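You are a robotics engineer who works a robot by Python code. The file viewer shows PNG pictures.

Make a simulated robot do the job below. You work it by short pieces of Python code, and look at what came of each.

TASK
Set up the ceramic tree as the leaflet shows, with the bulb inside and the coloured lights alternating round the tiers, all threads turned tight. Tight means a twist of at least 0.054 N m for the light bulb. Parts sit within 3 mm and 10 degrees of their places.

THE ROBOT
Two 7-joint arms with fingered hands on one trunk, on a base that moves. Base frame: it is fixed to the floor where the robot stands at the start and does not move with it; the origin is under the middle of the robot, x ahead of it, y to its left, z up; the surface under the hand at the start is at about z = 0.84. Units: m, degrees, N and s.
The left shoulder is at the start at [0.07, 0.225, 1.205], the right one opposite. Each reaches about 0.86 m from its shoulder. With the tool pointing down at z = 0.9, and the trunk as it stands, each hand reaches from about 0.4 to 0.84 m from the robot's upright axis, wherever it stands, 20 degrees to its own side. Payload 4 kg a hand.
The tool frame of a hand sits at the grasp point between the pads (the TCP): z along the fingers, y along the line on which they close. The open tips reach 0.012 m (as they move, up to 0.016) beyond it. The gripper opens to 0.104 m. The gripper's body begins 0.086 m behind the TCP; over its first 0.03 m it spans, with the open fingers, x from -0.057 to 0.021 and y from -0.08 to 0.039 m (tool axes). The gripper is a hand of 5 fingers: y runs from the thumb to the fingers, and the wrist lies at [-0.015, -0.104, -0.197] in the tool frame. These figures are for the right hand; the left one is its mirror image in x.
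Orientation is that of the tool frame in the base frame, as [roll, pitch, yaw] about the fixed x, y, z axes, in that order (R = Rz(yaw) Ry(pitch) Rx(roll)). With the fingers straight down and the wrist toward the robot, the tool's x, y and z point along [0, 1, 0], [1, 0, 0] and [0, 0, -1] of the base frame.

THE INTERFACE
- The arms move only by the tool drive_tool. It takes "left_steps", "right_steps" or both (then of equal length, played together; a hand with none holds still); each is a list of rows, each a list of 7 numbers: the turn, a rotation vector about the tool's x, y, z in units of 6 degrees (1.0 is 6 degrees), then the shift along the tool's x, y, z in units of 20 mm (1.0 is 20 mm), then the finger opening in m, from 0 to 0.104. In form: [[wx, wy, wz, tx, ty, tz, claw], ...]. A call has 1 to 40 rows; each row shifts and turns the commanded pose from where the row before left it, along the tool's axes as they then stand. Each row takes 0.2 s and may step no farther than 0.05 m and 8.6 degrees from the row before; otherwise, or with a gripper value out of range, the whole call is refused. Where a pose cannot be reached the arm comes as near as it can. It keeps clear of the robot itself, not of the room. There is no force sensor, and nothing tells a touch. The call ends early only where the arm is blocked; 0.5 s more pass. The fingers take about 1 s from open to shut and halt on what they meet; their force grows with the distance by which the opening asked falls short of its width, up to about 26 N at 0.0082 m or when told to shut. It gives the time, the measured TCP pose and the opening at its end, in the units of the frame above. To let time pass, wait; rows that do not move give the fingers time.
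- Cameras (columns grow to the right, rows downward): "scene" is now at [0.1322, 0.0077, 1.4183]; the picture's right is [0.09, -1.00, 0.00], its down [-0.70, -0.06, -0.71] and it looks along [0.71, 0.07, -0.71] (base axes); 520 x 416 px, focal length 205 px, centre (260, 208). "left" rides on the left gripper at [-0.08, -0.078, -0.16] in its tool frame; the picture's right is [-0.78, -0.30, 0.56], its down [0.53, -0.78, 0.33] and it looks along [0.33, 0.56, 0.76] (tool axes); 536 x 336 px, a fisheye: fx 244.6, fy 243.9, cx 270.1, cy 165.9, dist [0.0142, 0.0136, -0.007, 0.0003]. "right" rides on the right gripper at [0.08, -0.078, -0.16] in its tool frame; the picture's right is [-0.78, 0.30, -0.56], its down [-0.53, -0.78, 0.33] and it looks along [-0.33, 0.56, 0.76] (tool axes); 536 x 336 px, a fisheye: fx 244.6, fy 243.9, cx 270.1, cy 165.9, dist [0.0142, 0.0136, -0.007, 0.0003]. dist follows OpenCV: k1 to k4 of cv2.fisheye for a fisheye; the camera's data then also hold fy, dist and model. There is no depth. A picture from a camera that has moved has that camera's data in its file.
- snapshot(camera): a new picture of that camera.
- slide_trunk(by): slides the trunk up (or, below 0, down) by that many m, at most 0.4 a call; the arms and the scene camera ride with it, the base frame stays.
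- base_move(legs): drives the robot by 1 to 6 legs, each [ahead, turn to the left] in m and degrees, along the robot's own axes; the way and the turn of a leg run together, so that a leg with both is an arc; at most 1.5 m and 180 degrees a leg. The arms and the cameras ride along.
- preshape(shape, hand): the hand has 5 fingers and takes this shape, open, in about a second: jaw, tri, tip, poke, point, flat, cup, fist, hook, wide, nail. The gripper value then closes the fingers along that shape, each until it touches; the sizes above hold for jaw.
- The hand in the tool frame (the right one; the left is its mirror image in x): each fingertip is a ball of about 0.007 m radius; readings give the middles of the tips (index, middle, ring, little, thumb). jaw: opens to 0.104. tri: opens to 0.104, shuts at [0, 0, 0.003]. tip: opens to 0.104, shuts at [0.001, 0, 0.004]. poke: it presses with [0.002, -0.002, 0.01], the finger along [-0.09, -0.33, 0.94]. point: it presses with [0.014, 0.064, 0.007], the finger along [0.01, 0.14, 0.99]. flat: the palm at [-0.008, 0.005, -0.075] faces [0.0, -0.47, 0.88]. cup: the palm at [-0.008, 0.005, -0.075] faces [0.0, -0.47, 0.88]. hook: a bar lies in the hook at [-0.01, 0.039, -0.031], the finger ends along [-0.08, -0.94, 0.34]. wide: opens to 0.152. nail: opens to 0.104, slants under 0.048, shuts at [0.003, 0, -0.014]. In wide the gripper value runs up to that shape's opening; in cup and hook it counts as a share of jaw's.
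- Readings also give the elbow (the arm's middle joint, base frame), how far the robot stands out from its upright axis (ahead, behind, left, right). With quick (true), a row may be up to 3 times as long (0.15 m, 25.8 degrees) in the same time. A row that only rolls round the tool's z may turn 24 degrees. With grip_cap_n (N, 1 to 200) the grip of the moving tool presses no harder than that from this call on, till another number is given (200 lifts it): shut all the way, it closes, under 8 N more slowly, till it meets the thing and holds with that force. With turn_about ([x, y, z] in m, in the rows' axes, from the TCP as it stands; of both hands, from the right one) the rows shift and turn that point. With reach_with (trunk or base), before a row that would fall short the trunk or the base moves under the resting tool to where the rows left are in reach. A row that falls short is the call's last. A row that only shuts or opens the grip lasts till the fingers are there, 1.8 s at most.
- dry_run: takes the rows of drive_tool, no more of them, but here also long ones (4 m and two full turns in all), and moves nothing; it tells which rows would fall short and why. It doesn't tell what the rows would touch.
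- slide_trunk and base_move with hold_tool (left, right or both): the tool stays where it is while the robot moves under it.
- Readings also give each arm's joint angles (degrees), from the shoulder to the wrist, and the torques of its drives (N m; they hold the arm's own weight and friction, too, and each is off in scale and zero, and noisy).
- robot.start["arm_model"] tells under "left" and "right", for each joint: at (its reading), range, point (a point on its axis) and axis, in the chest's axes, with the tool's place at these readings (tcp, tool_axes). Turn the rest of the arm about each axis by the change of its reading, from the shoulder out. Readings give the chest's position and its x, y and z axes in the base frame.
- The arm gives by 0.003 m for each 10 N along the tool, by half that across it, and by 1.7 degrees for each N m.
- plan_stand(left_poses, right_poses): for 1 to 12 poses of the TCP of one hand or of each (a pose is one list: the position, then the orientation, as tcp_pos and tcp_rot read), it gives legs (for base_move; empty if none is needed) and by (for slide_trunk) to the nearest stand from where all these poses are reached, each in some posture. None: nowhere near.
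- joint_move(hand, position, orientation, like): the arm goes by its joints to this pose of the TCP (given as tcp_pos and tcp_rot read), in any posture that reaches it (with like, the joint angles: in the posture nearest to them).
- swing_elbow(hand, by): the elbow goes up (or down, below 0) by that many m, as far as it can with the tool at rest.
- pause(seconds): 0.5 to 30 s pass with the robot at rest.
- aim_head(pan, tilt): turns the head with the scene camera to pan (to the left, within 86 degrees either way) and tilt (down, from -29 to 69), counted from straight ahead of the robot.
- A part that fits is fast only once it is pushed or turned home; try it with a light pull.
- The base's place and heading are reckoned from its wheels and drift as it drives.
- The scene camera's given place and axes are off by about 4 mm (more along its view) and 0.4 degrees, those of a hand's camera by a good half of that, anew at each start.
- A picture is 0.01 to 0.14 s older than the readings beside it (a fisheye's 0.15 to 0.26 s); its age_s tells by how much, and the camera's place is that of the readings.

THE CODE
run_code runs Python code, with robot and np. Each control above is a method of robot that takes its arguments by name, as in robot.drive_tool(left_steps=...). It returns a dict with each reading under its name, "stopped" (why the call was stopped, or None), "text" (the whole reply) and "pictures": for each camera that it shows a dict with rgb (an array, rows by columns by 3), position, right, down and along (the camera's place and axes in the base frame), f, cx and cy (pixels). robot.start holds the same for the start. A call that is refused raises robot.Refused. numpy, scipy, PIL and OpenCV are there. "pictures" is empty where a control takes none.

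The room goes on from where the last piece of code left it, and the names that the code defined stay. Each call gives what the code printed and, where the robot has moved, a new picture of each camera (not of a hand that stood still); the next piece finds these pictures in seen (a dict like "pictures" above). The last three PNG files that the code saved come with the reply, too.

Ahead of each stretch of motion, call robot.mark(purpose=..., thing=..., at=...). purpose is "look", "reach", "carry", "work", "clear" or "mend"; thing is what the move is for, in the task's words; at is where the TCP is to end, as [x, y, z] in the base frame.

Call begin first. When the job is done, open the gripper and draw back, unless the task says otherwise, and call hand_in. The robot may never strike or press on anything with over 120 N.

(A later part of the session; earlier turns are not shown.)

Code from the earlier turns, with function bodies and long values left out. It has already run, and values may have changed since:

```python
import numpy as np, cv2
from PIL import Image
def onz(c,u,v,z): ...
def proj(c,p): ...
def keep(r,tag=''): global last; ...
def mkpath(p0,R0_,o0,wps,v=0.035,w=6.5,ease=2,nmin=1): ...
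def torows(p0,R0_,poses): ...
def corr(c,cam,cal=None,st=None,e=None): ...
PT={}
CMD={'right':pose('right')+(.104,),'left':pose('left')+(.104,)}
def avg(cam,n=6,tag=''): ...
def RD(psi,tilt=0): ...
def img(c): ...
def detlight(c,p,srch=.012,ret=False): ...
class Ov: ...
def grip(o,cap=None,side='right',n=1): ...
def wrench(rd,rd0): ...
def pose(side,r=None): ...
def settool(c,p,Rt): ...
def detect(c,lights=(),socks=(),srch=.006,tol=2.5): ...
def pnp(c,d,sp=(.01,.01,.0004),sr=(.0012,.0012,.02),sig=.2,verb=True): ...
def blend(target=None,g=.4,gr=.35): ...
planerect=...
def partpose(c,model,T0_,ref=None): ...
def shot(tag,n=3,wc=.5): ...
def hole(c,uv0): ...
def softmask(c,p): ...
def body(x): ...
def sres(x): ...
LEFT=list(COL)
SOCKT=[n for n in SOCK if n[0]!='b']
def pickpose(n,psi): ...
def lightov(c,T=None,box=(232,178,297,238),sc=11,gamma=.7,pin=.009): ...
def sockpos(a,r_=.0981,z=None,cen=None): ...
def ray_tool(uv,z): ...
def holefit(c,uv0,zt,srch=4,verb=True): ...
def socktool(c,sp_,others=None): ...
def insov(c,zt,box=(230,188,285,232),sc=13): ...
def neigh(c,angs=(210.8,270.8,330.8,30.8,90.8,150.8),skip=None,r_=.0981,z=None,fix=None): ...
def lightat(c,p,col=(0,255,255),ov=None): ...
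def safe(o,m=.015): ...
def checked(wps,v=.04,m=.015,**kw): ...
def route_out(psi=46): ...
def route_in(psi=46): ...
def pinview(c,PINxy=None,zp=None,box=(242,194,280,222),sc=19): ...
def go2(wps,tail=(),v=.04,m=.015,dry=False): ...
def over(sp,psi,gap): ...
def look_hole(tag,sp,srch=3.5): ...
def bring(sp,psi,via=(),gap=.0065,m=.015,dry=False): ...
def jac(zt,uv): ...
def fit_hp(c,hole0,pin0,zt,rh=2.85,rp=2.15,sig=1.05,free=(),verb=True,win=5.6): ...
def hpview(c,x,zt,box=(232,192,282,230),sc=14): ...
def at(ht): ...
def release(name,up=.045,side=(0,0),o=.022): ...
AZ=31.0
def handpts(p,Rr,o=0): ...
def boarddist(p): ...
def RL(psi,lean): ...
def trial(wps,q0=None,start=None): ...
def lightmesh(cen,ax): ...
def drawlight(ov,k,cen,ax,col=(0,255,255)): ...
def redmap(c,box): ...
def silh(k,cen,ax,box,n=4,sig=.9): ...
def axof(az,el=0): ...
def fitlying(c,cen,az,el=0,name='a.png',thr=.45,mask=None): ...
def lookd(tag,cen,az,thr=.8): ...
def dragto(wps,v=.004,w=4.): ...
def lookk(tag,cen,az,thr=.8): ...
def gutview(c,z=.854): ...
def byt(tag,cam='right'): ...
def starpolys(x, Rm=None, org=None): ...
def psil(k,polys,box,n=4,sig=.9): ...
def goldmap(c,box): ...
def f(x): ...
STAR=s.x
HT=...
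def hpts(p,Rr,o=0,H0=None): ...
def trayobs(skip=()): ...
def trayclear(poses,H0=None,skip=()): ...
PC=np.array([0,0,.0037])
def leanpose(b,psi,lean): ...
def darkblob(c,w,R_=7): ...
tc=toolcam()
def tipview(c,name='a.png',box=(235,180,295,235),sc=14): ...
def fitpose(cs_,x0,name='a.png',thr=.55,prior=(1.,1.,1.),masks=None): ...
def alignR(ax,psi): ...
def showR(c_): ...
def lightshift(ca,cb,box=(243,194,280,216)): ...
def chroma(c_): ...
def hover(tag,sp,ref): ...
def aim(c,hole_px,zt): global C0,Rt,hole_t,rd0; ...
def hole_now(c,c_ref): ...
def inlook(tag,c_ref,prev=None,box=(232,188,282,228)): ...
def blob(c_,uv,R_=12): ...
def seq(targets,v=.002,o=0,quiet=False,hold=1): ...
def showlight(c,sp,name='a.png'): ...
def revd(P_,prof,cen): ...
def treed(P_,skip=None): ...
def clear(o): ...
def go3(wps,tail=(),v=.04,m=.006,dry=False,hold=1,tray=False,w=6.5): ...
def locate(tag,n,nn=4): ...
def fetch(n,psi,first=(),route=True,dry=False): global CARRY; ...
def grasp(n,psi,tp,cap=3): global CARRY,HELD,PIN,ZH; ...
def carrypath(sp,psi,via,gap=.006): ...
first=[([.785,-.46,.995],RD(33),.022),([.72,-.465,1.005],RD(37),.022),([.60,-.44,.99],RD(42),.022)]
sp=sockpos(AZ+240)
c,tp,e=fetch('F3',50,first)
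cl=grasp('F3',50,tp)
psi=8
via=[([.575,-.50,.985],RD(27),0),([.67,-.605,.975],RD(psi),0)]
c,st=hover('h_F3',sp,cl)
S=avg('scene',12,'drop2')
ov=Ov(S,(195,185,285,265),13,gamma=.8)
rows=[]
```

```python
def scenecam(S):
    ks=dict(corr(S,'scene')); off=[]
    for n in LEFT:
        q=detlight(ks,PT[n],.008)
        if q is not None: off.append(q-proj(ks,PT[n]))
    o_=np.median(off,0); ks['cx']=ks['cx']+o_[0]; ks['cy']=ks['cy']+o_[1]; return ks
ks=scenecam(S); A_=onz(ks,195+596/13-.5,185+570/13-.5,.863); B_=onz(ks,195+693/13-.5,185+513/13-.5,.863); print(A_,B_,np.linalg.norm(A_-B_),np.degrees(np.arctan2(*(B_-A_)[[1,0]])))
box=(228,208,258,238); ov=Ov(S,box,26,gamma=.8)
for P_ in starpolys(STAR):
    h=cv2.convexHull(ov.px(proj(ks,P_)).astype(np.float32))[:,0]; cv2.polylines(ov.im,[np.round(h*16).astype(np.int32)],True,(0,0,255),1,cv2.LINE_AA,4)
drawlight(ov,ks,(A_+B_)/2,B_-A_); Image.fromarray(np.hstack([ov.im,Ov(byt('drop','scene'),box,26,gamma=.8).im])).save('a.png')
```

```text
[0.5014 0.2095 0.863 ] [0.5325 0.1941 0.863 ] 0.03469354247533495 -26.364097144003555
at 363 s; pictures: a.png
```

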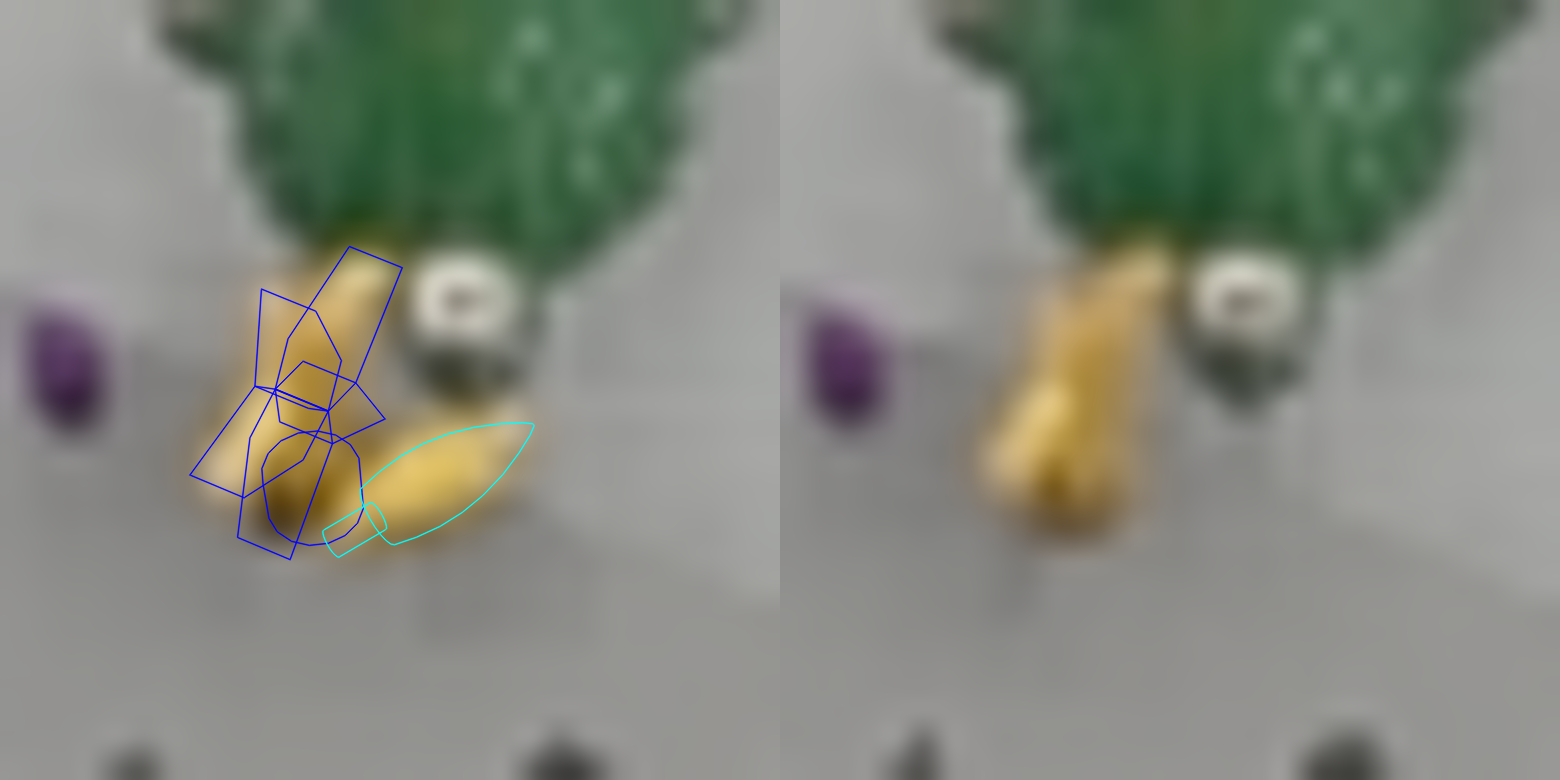

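```python
CARRY=np.zeros((0,4)); SKIP=None; FT=np.array([.014,.064,0]); Rg=RD(60); pg=np.array([.532,.204,.93])-Rg@FT
robot.mark(purpose='mend',thing='yellow light',at=[float(x) for x in pg-[0,0,.065]])
p=CMD['right'][0]
go3([(p+[-.004,-.004,.026],RD(8),0),([.67,-.60,.975],RD(12),0),([.575,-.50,.985],RD(28),0),([.522,-.31,.97],RD(45),0),([.512,-.05,.96],RD(50),0),(pg,Rg,0)],hold=0,tray=('x',))
r=keep(robot.preshape(shape='point',hand='right')); print(r['right_opening'],r['right_fingertips'],r['right_joint angles']); CMD['right']=CMD['right'][:2]+(.104,)
c=shot('y0',8); tp=pnp(c,detect(c,LEFT,SOCKT),sp=(.005,.005,.0007)); settool(c,*tp)
t=planerect(c,.47,.57,.15,.25,.863,10); Image.fromarray(np.clip((t/255.)**.8*255,0,255).astype(np.uint8)).save('a.png')
```

```text
24 rows every row is in reach | elb 46 fore 66 wr 80 cam 145 hand 71 tree 29 | err 0 48:61 46:133 -119:-85 59:139 8:34 -59:26 59:97 step 10
   nearest thing 49 mm (3, (np.int64(1), np.int64(20))) lowest knuckle 0.9190 cam [0.402 0.114 1.09 ]
t 368.4  pos [0.5108 0.1414 0.9295] err [-1.3 -0.2 -0.5] open 0.0 q [62.1, 46.4, -87.4, 107.6, 33.8, -56.7, 60.2]
0.0 [[0.0142, 0.0653, -0.0003], [-0.0099, -0.0069, -0.0557], [-0.0243, -0.0123, -0.057], [-0.0374, -0.0102, -0.0614], [0.0181, 0.0338, -0.0272]] [62.0, 46.4, -87.4, 107.6, 33.8, -56.7, 60.2]
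pnp n 8 d mm [ 0.6 -0.7 -0.4] deg [-0.03 -0.02 -0.27] rms px 0.11
at 370 s; pictures: scene, right, a.png
```

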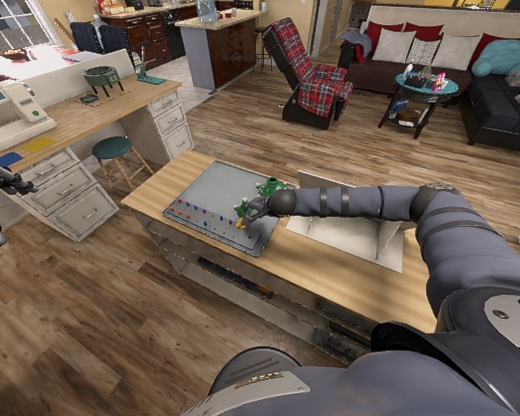

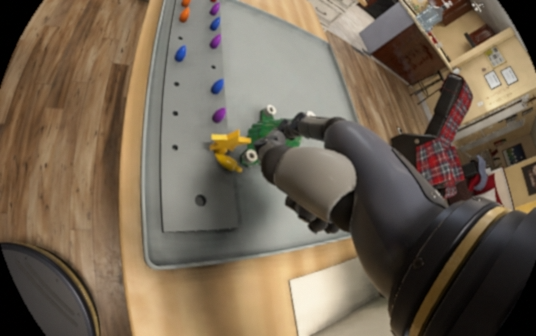

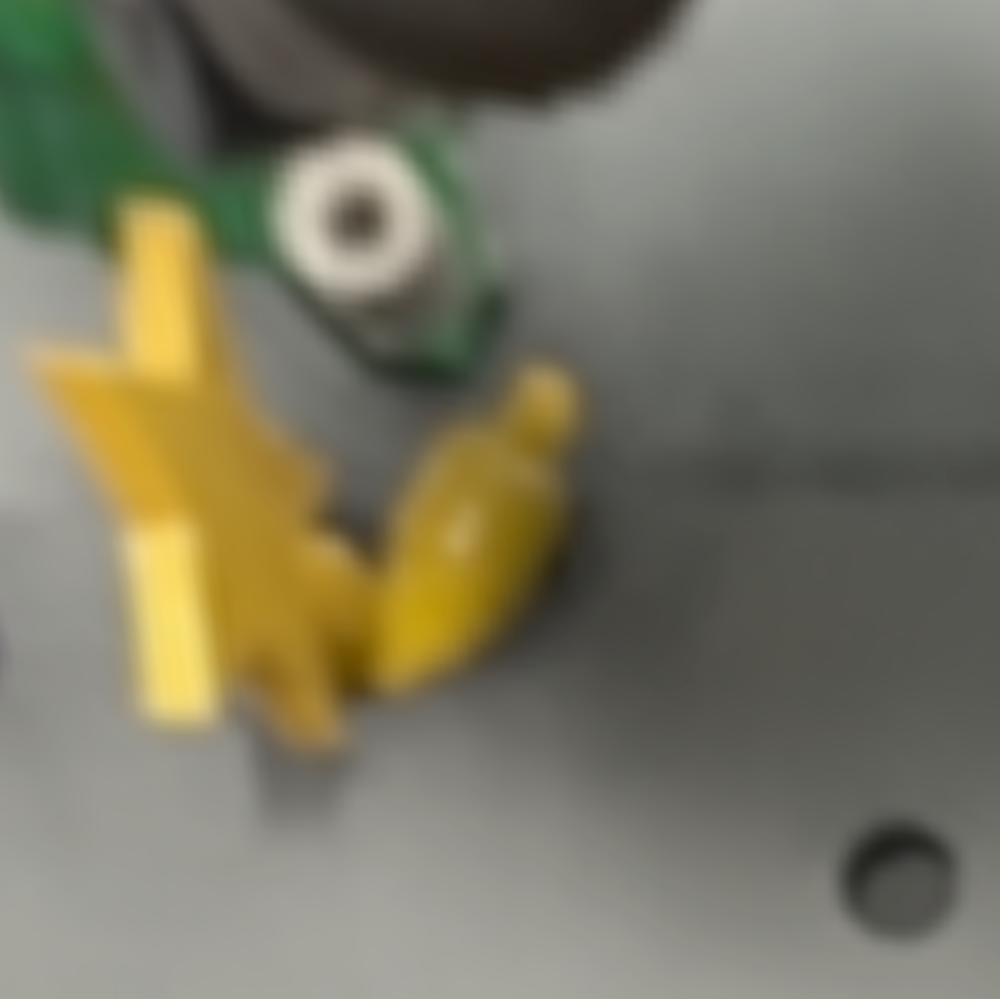

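```python
Y0=c; FT=np.array([.0142,.0647,0.]); blend(tp,.6,.4); Rg=RD(66); oo=CMD['right'][2]
def ftip(w,Rg_=None): Rg_=Rg if Rg_ is None else Rg_; return (np.array(w)-Rg_@FT,Rg_,oo)
def runp(wps,v=.012,hold=1,w=6.5,ease=1):
    p,Rr,o=CMD['right']; poses=mkpath(p,Rr,o,wps,v,w,ease=ease); poses+=[poses[-1]]*hold
    r=keep(robot.drive_tool(right_steps=torows(p,Rr,poses))); CMD['right']=poses[-1]; print('t',r['time'],r['stopped'] or '',len(poses),'rows err',((pose('right')[0]-poses[-1][0])*1e3).round(1),'open',r['right_opening'],r['right_joint angles']); return r
runp([ftip([.531,.202,.905]),ftip([.531,.2065,.878])])
rd0=dict(last); c=shot('y1',6); tp=pnp(c,detect(c,LEFT,SOCKT),sp=(.003,.003,.0007)); settool(c,*tp); print(tp[0]+tp[1]@np.array(last['right_fingertips'][0]),last['right_fingertips'])
t=planerect(c,.47,.57,.15,.25,.863,10); Image.fromarray(np.clip((t/255.)**.8*255,0,255).astype(np.uint8)).save('a.png')
```

```text
t 371.7  7 rows err [-0.6 -0.7 -1. ] open 0.0 [58.0, 44.7, -89.3, 99.5, 32.7, -46.0, 53.2]
pnp n 6 d mm [ 2.3 -0.1 -0.4] deg [-0.02 -0.04 -0.02] rms px 0.11
[0.5319 0.2051 0.8775] [[0.0139, 0.0633, -0.0005], [-0.0104, -0.007, -0.0584], [-0.0252, -0.0106, -0.0626], [-0.0369, -0.0096, -0.067], [0.0182, 0.0304, -0.0274]]
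at 372 s; pictures: scene, right, a.png
```

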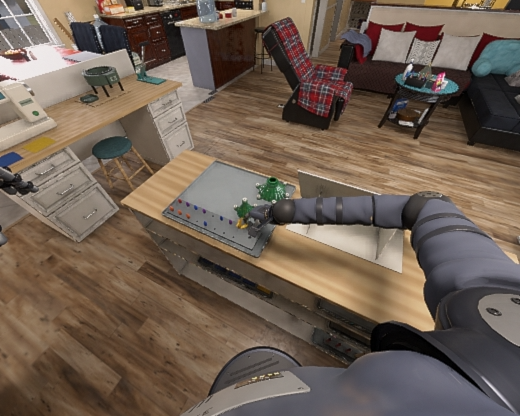

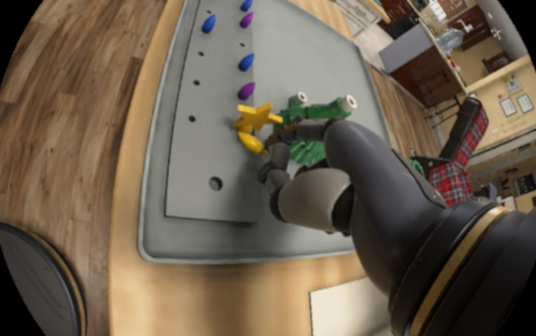

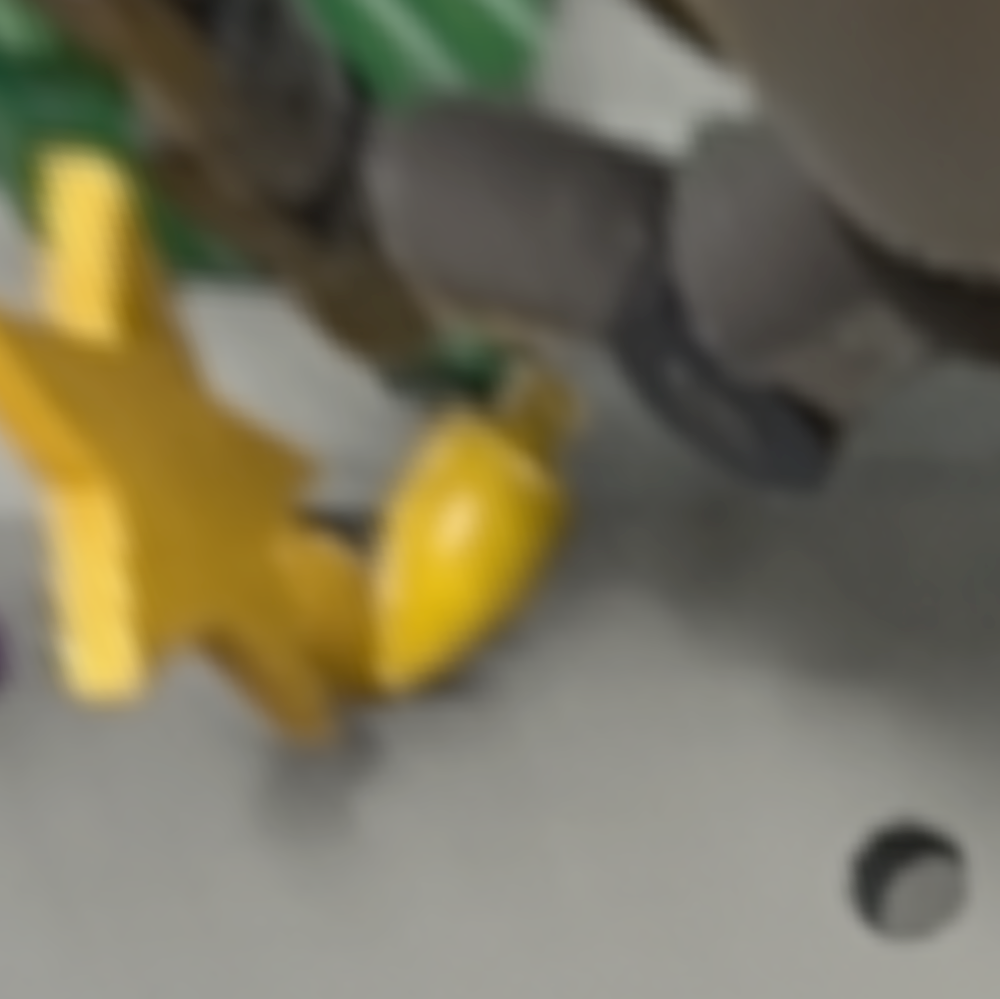

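```python
p=CMD['right'][0]; runp([(p+[-.001,.003,-.005],Rg,oo),(p+[-.001,.004,-.0125],Rg,oo)],v=.004,ease=0); print(wrench(last,rd0)[0])
def ylook(tag,box=(.47,.57,.15,.25)):
    c=shot(tag,6); tp=pnp(c,detect(c,LEFT,SOCKT),sp=(.003,.003,.0007)); settool(c,*tp); print('tip',tp[0]+tp[1]@np.array(last['right_fingertips'][0]))
    t=planerect(c,*box,.863,10); Image.fromarray(np.clip((t/255.)**.8*255,0,255).astype(np.uint8)).save('a.png'); return c,tp
c,tp=ylook('y2')
```

```text
t 372.9  5 rows err [ 0.5 -0.  -1.1] open 0.0 [56.8, 43.5, -89.3, 97.4, 31.6, -44.9, 53.4]
[-0.8 -0.3  0.7]
pnp n 6 d mm [ 0.1 -1.1 -0.3] deg [-0.04 -0.05 -0.07] rms px 0.13
tip [0.5301 0.2083 0.865 ]
at 373 s; pictures: scene, right, a.png
```

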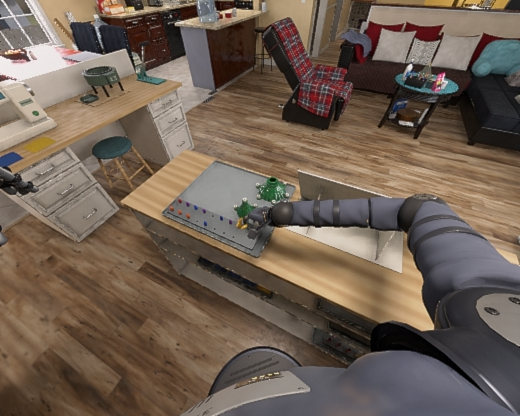

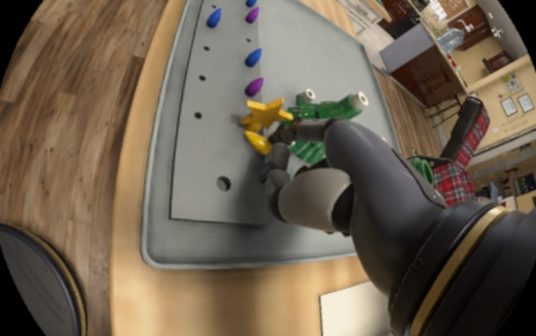

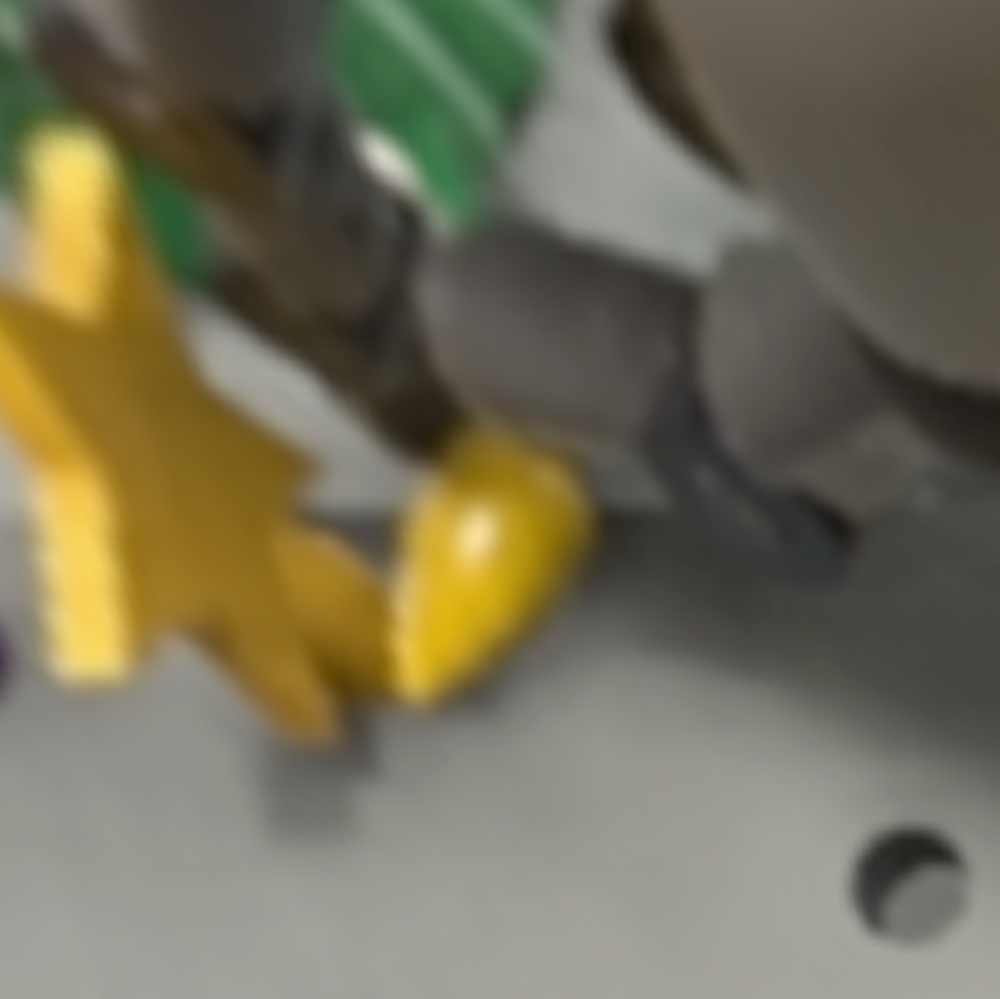

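```python
p=CMD['right'][0]; runp([(p+[-.005,-.008,0],Rg,oo),(p+[-.013,-.019,0],Rg,oo)],v=.003,ease=0); print(wrench(last,rd0)[0])
c,tp=ylook('y3',(.45,.55,.13,.23))
```

```text
t 374.9  9 rows err [-0.4 -0.6 -0.6] open 0.0 [55.7, 46.1, -90.2, 102.1, 28.3, -45.8, 56.6]
[-0.5 -1.3  0.7]
pnp n 6 d mm [ 1.7  0.9 -0.9] deg [-0.03 -0.04  0.04] rms px 0.14
tip [0.5181 0.1908 0.8647]
at 375 s; pictures: scene, right, a.png
```

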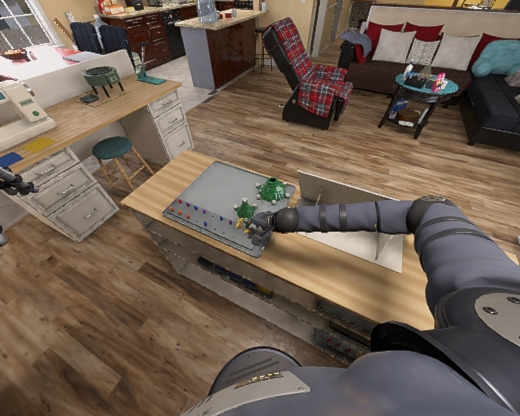

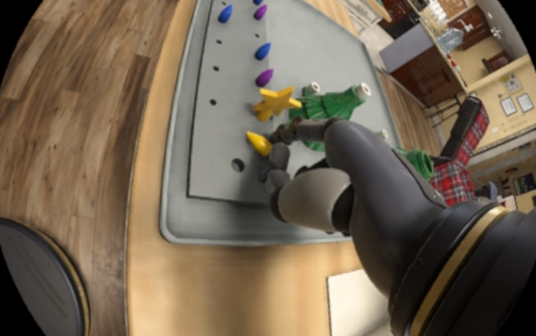

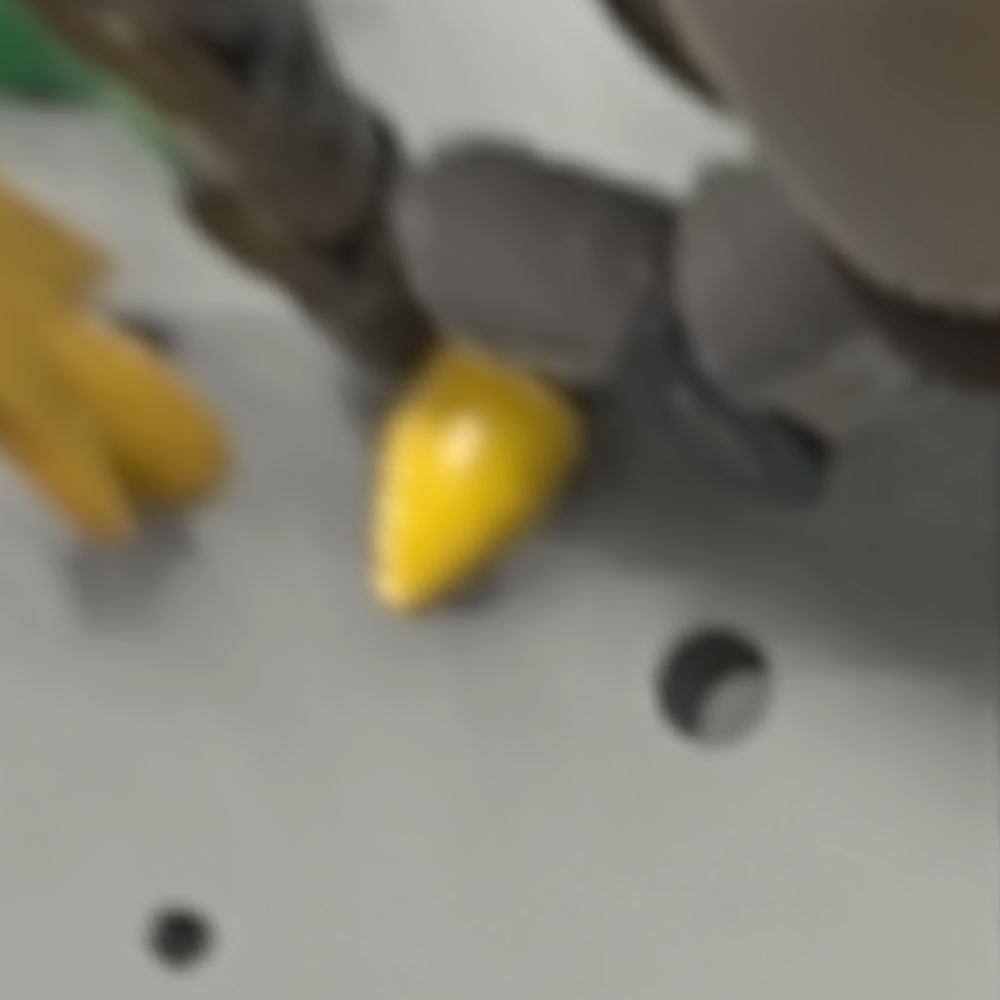

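```python
p=CMD['right'][0]; runp([(p+[-.0125,-.030,0],Rg,oo)],v=.0035,ease=1); print(wrench(last,rd0)[0])
c,tp=ylook('y4',(.44,.54,.11,.21))
```

```text
t 377.4  12 rows err [ 0.9  0.4 -1. ] open 0.0 [53.1, 50.3, -89.7, 107.6, 24.7, -46.7, 58.7]
[-0.1 -0.2 -1.6]
pnp n 4 d mm [ 2.   0.3 -0.9] deg [-0.04 -0.01  0.14] rms px 0.11
tip [0.5066 0.1611 0.8646]
at 377 s; pictures: scene, right, a.png
```

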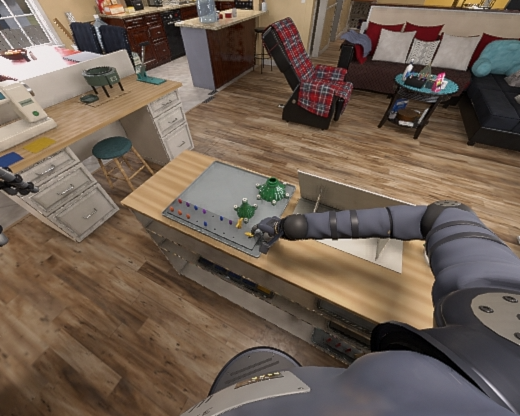

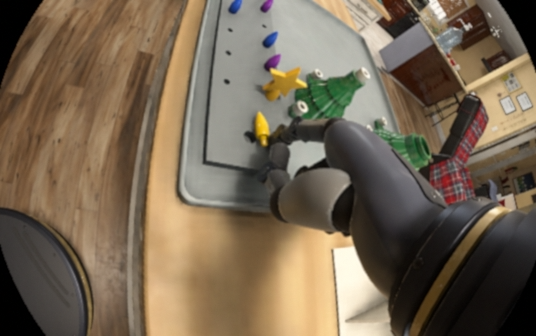

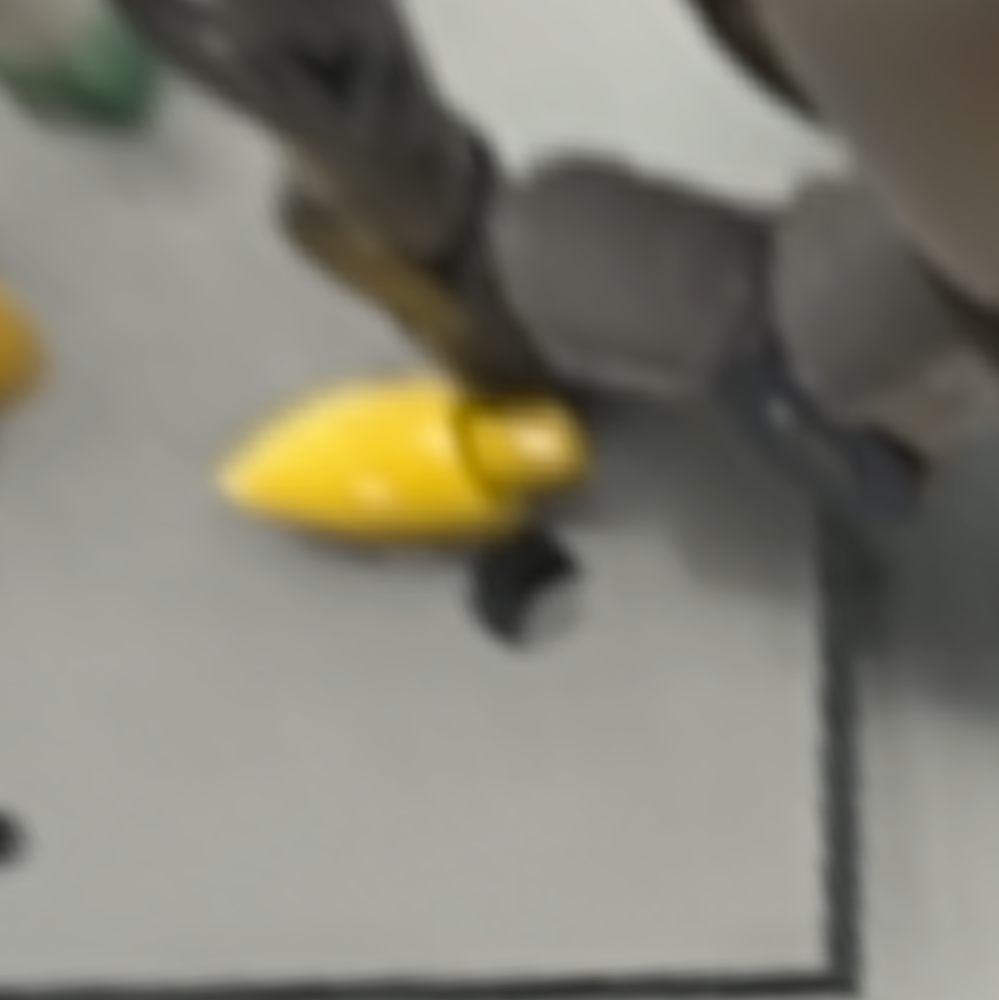

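```python
def redmap(c,box):
    I=img(c)[box[1]:box[3],box[0]:box[2]].astype(float); return (I.max(2)-I.min(2))/(I.sum(2)/3+25)
LC,LA=fitlying(c,np.array([.4938,.170,.863]),97,thr=.75,name='b.png',mask=lambda b:np.ones((64,64))*(np.arange(64)[:,None]>12))
psi2=LA-90; b=LC+axof(LA)*.001+[0,0,.0015]
for ln in (20,25,30): print(ln); trayclear([leanpose(b,psi2,ln)+(.024,)],HT)
trayclear([leanpose(b+[0,0,.045],psi2,25)+(.104,)],HT); trayclear([leanpose(b+[0,0,z],psi2,25)+(.024,) for z in np.linspace(0,.04,9)],HT)
```

```text
light at [0.4935 0.1694 0.863 ] tip azimuth 100.6
20
   nearest thing 5 mm (0, (np.int64(3), np.int64(20))) lowest knuckle 0.8627 cam [0.392 0.286 0.99 ]
25
   nearest thing 2 mm (0, (np.int64(3), np.int64(20))) lowest knuckle 0.8622 cam [0.39  0.296 0.978]
30
   nearest thing 0 mm (0, (np.int64(3), np.int64(20))) lowest knuckle 0.8617 cam [0.388 0.306 0.966]
   nearest thing 36 mm (0, (np.int64(0), np.int64(24))) lowest knuckle 0.9072 cam [0.39  0.296 1.023]
   nearest thing 2 mm (0, (np.int64(3), np.int64(20))) lowest knuckle 0.8622 cam [0.39  0.296 1.018]
at 377 s; pictures: b.png
```

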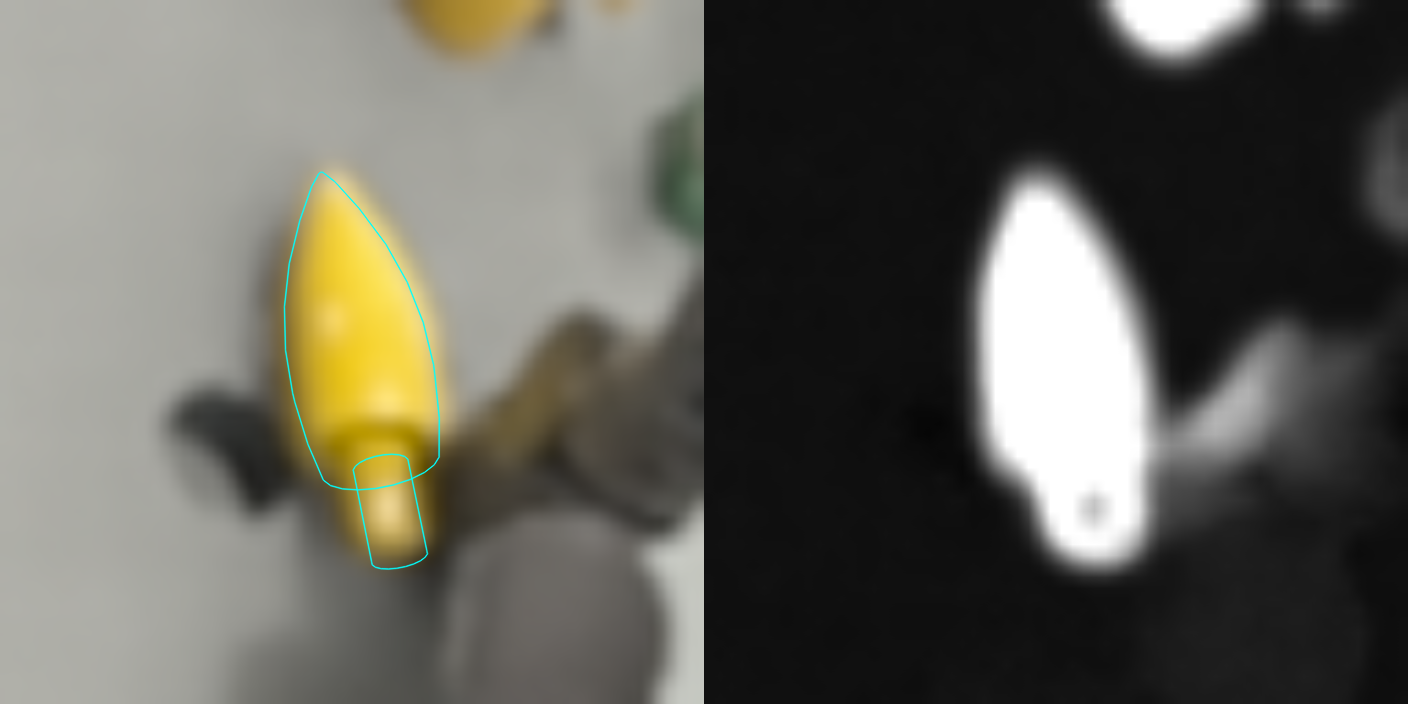

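```python
psi2=LA-90-1.5; b=LC+axof(LA)*(-.001)+[0,0,.0015]; blend(tp,.6,.4)
robot.mark(purpose='mend',thing='yellow light',at=[float(x) for x in leanpose(b,psi2,10)[0]])
p,Rr,_=CMD['right']
wps=[(p+[.004,0,.004],Rr,oo),(p+[.004,-.002,.03],RD(60),oo),leanpose(b+[0,-.01,.048],psi2,10)[:2]+(oo,)]
go3(wps,v=.02,hold=0)
r=keep(robot.preshape(shape='tip',hand='right')); CMD['right']=CMD['right'][:2]+(.104,)
p,Rr,_=CMD['right']; pg,Rg=leanpose(b+[0,0,.014],psi2,10); poses=[(p+(pg-p)*s,Rg,.026) for s in(.05,.15,.35,.6,.85,1,1)]
r=keep(robot.drive_tool(right_steps=torows(p,Rr,poses))); CMD['right']=poses[-1]; print(r['time'],r['right_opening'],r['right_joint angles'])
c=shot('y5',6); tp=pnp(c,detect(c,LEFT,SOCKT),sp=(.003,.003,.0007)); settool(c,*tp)
LC,LA=fitlying(c,LC,LA,thr=.75); b=LC+axof(LA)*(-.001)+[0,0,.0015]; print('belly - pinch',((b-(tp[0]+tp[1]@PC))*1e3).round(1))
```

```text
12 rows every row is in reach | elb 42 fore 62 wr 106 cam 212 hand 116 tree 200 | err 0 54:56 21:51 -90:-80 92:113 22:26 -104:-46 58:96 step 7
t 380.1  pos [0.4922 0.1584 0.9166] err [-1.3 -0.6  0.5] open 0.0 q [56.4, 21.3, -80.2, 92.4, 24.5, -104.7, 97.0]
382.9 0.027 [54.2, 18.8, -81.3, 86.3, 22.1, -100.1, 97.0]
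pnp n 7 d mm [ 0.8 -0.6 -0.2] deg [-0.03 -0.04 -0.16] rms px 0.12
light at [0.4923 0.1698 0.863 ] tip azimuth 97.3
belly - pinch [ -1.2   1.3 -14.2]
at 383 s; pictures: scene, right, a.png
```

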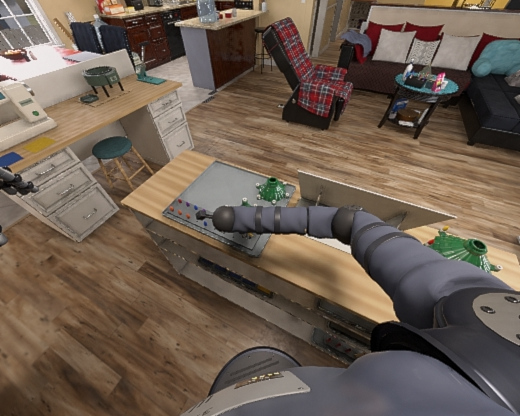

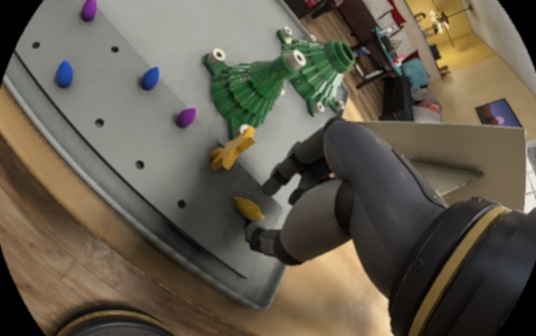

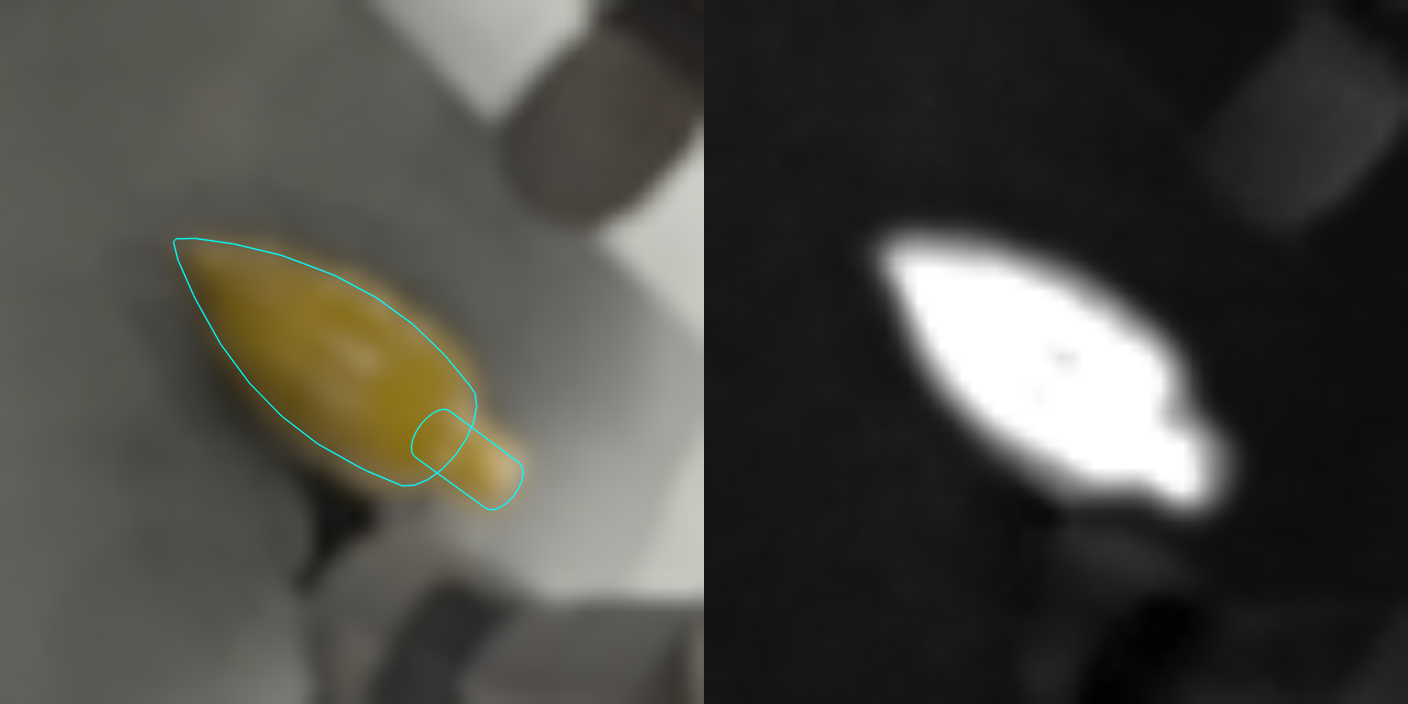

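```python
rd0=dict(last); p=CMD['right'][0]
seq([p+[-.001,.001,-.006],p+[-.001,.001,-.0145]],v=.005,o=.024); print(wrench(last,rd0)[0])
ca=shot('y6',4); grip(0,cap=2); cb_=shot('y7',4)
ims=[tipview(c_,sc=10).im for c_ in (ca,cb_)]
if last['right_opening']>.002:
    p,Rr,_=CMD['right']; b0=p+Rr@PC; BZ=b0[2]; dest=np.array([.460,.151,BZ]); robot.mark(purpose='mend',thing='yellow light',at=[float(x) for x in dest])
    runp([leanpose(b0+[0,0,.006],psi2,10)+(0,),leanpose(dest+[.006,.003,.006],22,10)+(0,),leanpose(dest+[0,0,.0005],24,10)+(0,)],v=.01); cc_=shot('y8',4); ims.append(tipview(cc_,sc=10).im)
Image.fromarray(np.hstack(ims)).save('a.png')
```

```text
t 384.1  pos [0.4903 0.1697 0.8685] err [-2.2 -0.3  0.9]
[-0.2  0.3 -1.9]
t 384.8 open 0.0116 tips [[0.5, 14.0, 3.6], [-7.5, -4.4, -47.3], [-0.1, -12.7, 2.6]] 
t 386.4  7 rows err [0.2 1.1 1.6] open 0.0066 [52.9, 23.5, -86.8, 96.7, 18.6, -94.7, 92.6]
at 386 s; pictures: scene, right, a.png
```

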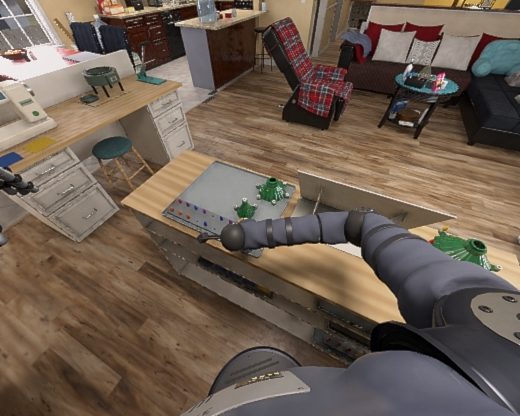

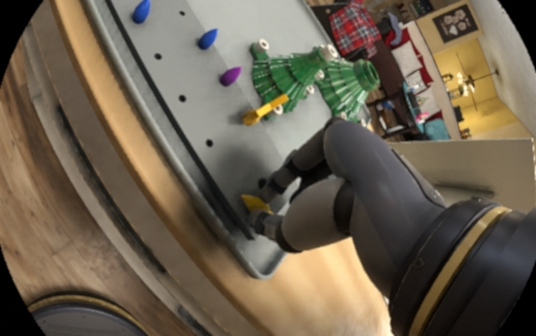

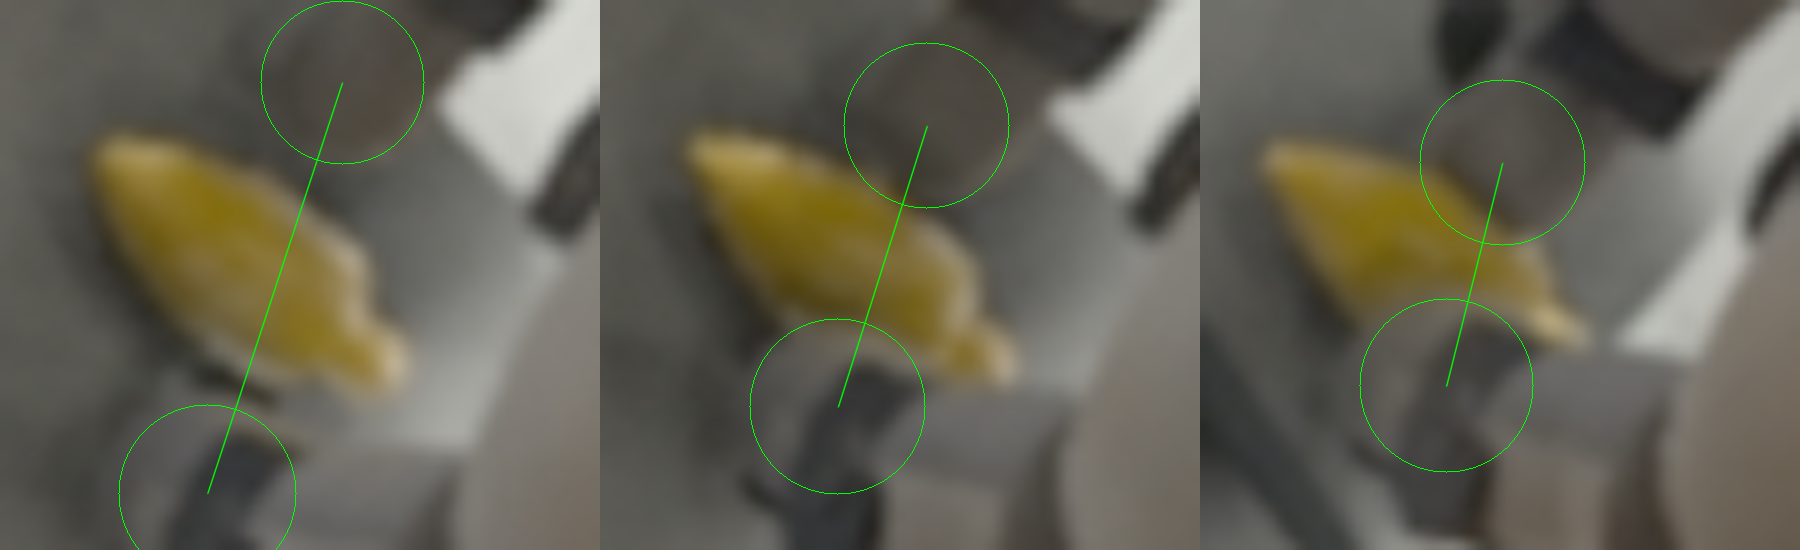

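```python
grip(.024,n=2); c=shot('y9',6); tp=pnp(c,detect(c,LEFT,SOCKT),sp=(.003,.003,.0007)); settool(c,*tp)
LC,LA=fitlying(c,np.array([.460,.153,.863]),114,thr=.8); b=LC+axof(LA)*(-.0005)+[0,0,.0015]; print('belly - pinch',((b-(tp[0]+tp[1]@PC))*1e3).round(1)); Y9=c
trayclear([leanpose(b,LA-90,55)+(.024,)],HT)
```

```text
t 388.0 open 0.0257 tips [[0.3, 20.4, 3.9], [-7.5, -4.3, -48.3], [-0.4, -20.3, 2.9]] 
pnp n 4 d mm [ 1.5 -1.  -0.9] deg [-0.02 -0.02  0.16] rms px 0.2
light at [0.4604 0.152  0.863 ] tip azimuth 114.3
belly - pinch [ 0.6  1.8 -0.2]
   nearest thing 6 mm (0, (np.int64(3), np.int64(21))) lowest knuckle 0.8585 cam [0.315 0.284 0.892]
at 388 s; pictures: scene, right, a.png
```

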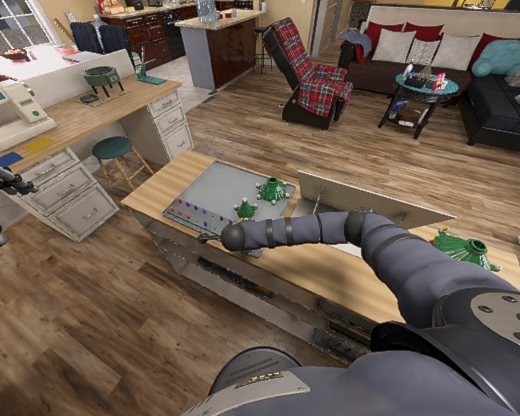

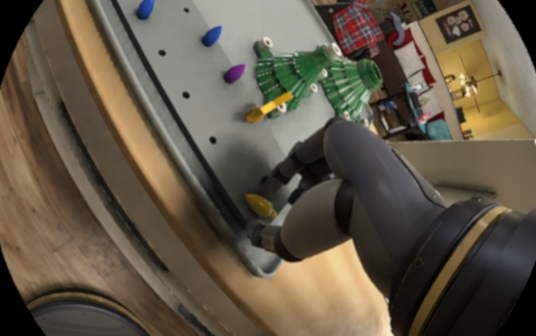

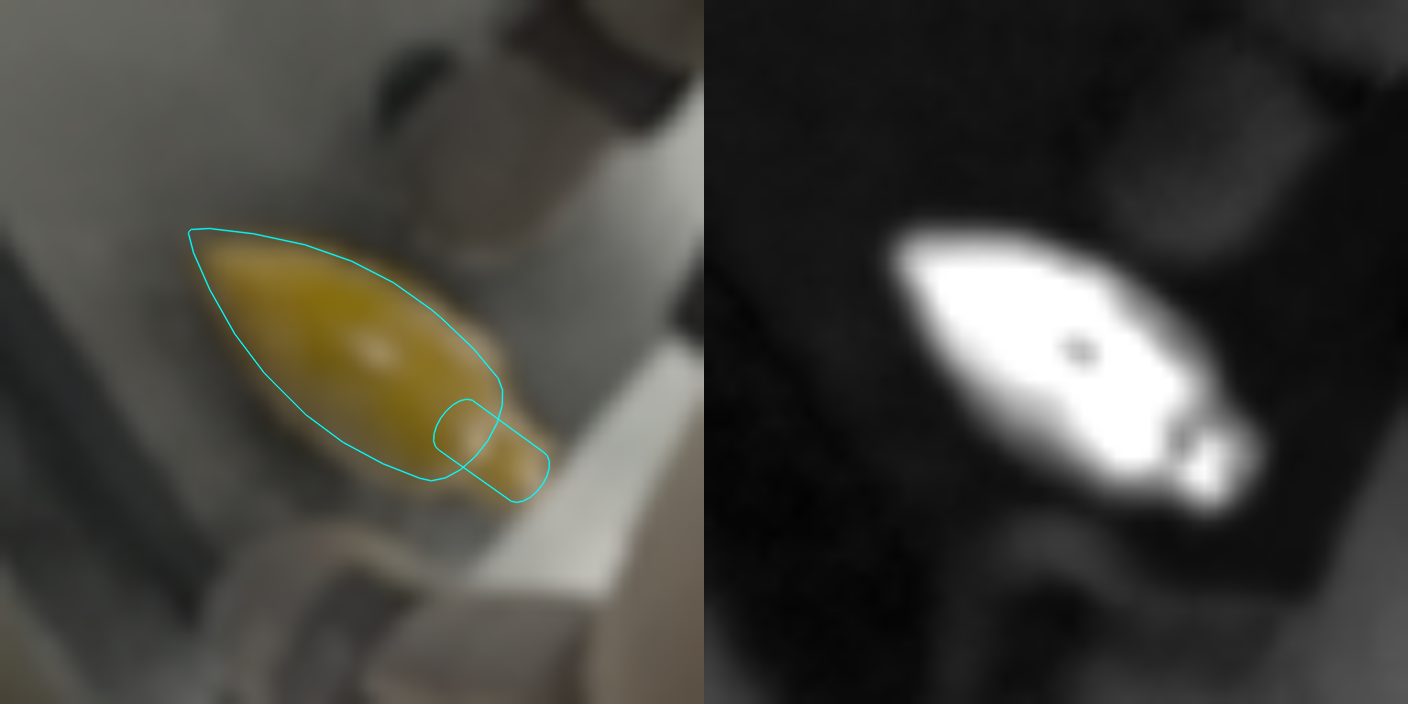

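```python
psi2=LA-90; p,Rr,o_=CMD['right']; b0=p+Rr@PC; b1=b0+(b-(tp[0]+tp[1]@PC))*[.8,.8,1]
wps=[leanpose(b1+[0,0,.003],psi2,30)+(.024,),leanpose(b1+[0,0,.001],psi2,55)+(.024,)]
go3(wps,v=.01); rd0=dict(last); c=shot('y10',6); AXT=c['tool'][1].T@axof(LA)
ims=[]
for c_ in (c,byt('lean2')):
    ov=tipview(c_,sc=12); drawlight(ov,tc,PC+AXT*.0005+c['tool'][1].T@[0,0,-.001],AXT); ims.append(ov.im)
Image.fromarray(np.hstack(ims)).save('a.png')
```

```text
10 rows every row is in reach | elb 69 fore 89 wr 205 cam 306 hand 187 tree 200 | err 0 53:57 -6:22 -101:-87 54:95 19:23 -113:-96 69:92 step 7
t 390.2  pos [0.4578 0.1544 0.8682] err [-1.4 -0.8  0.8] open 0.0255 q [55.5, -5.2, -97.8, 54.6, 19.6, -114.1, 67.2]
at 390 s; pictures: scene, right, a.png
```

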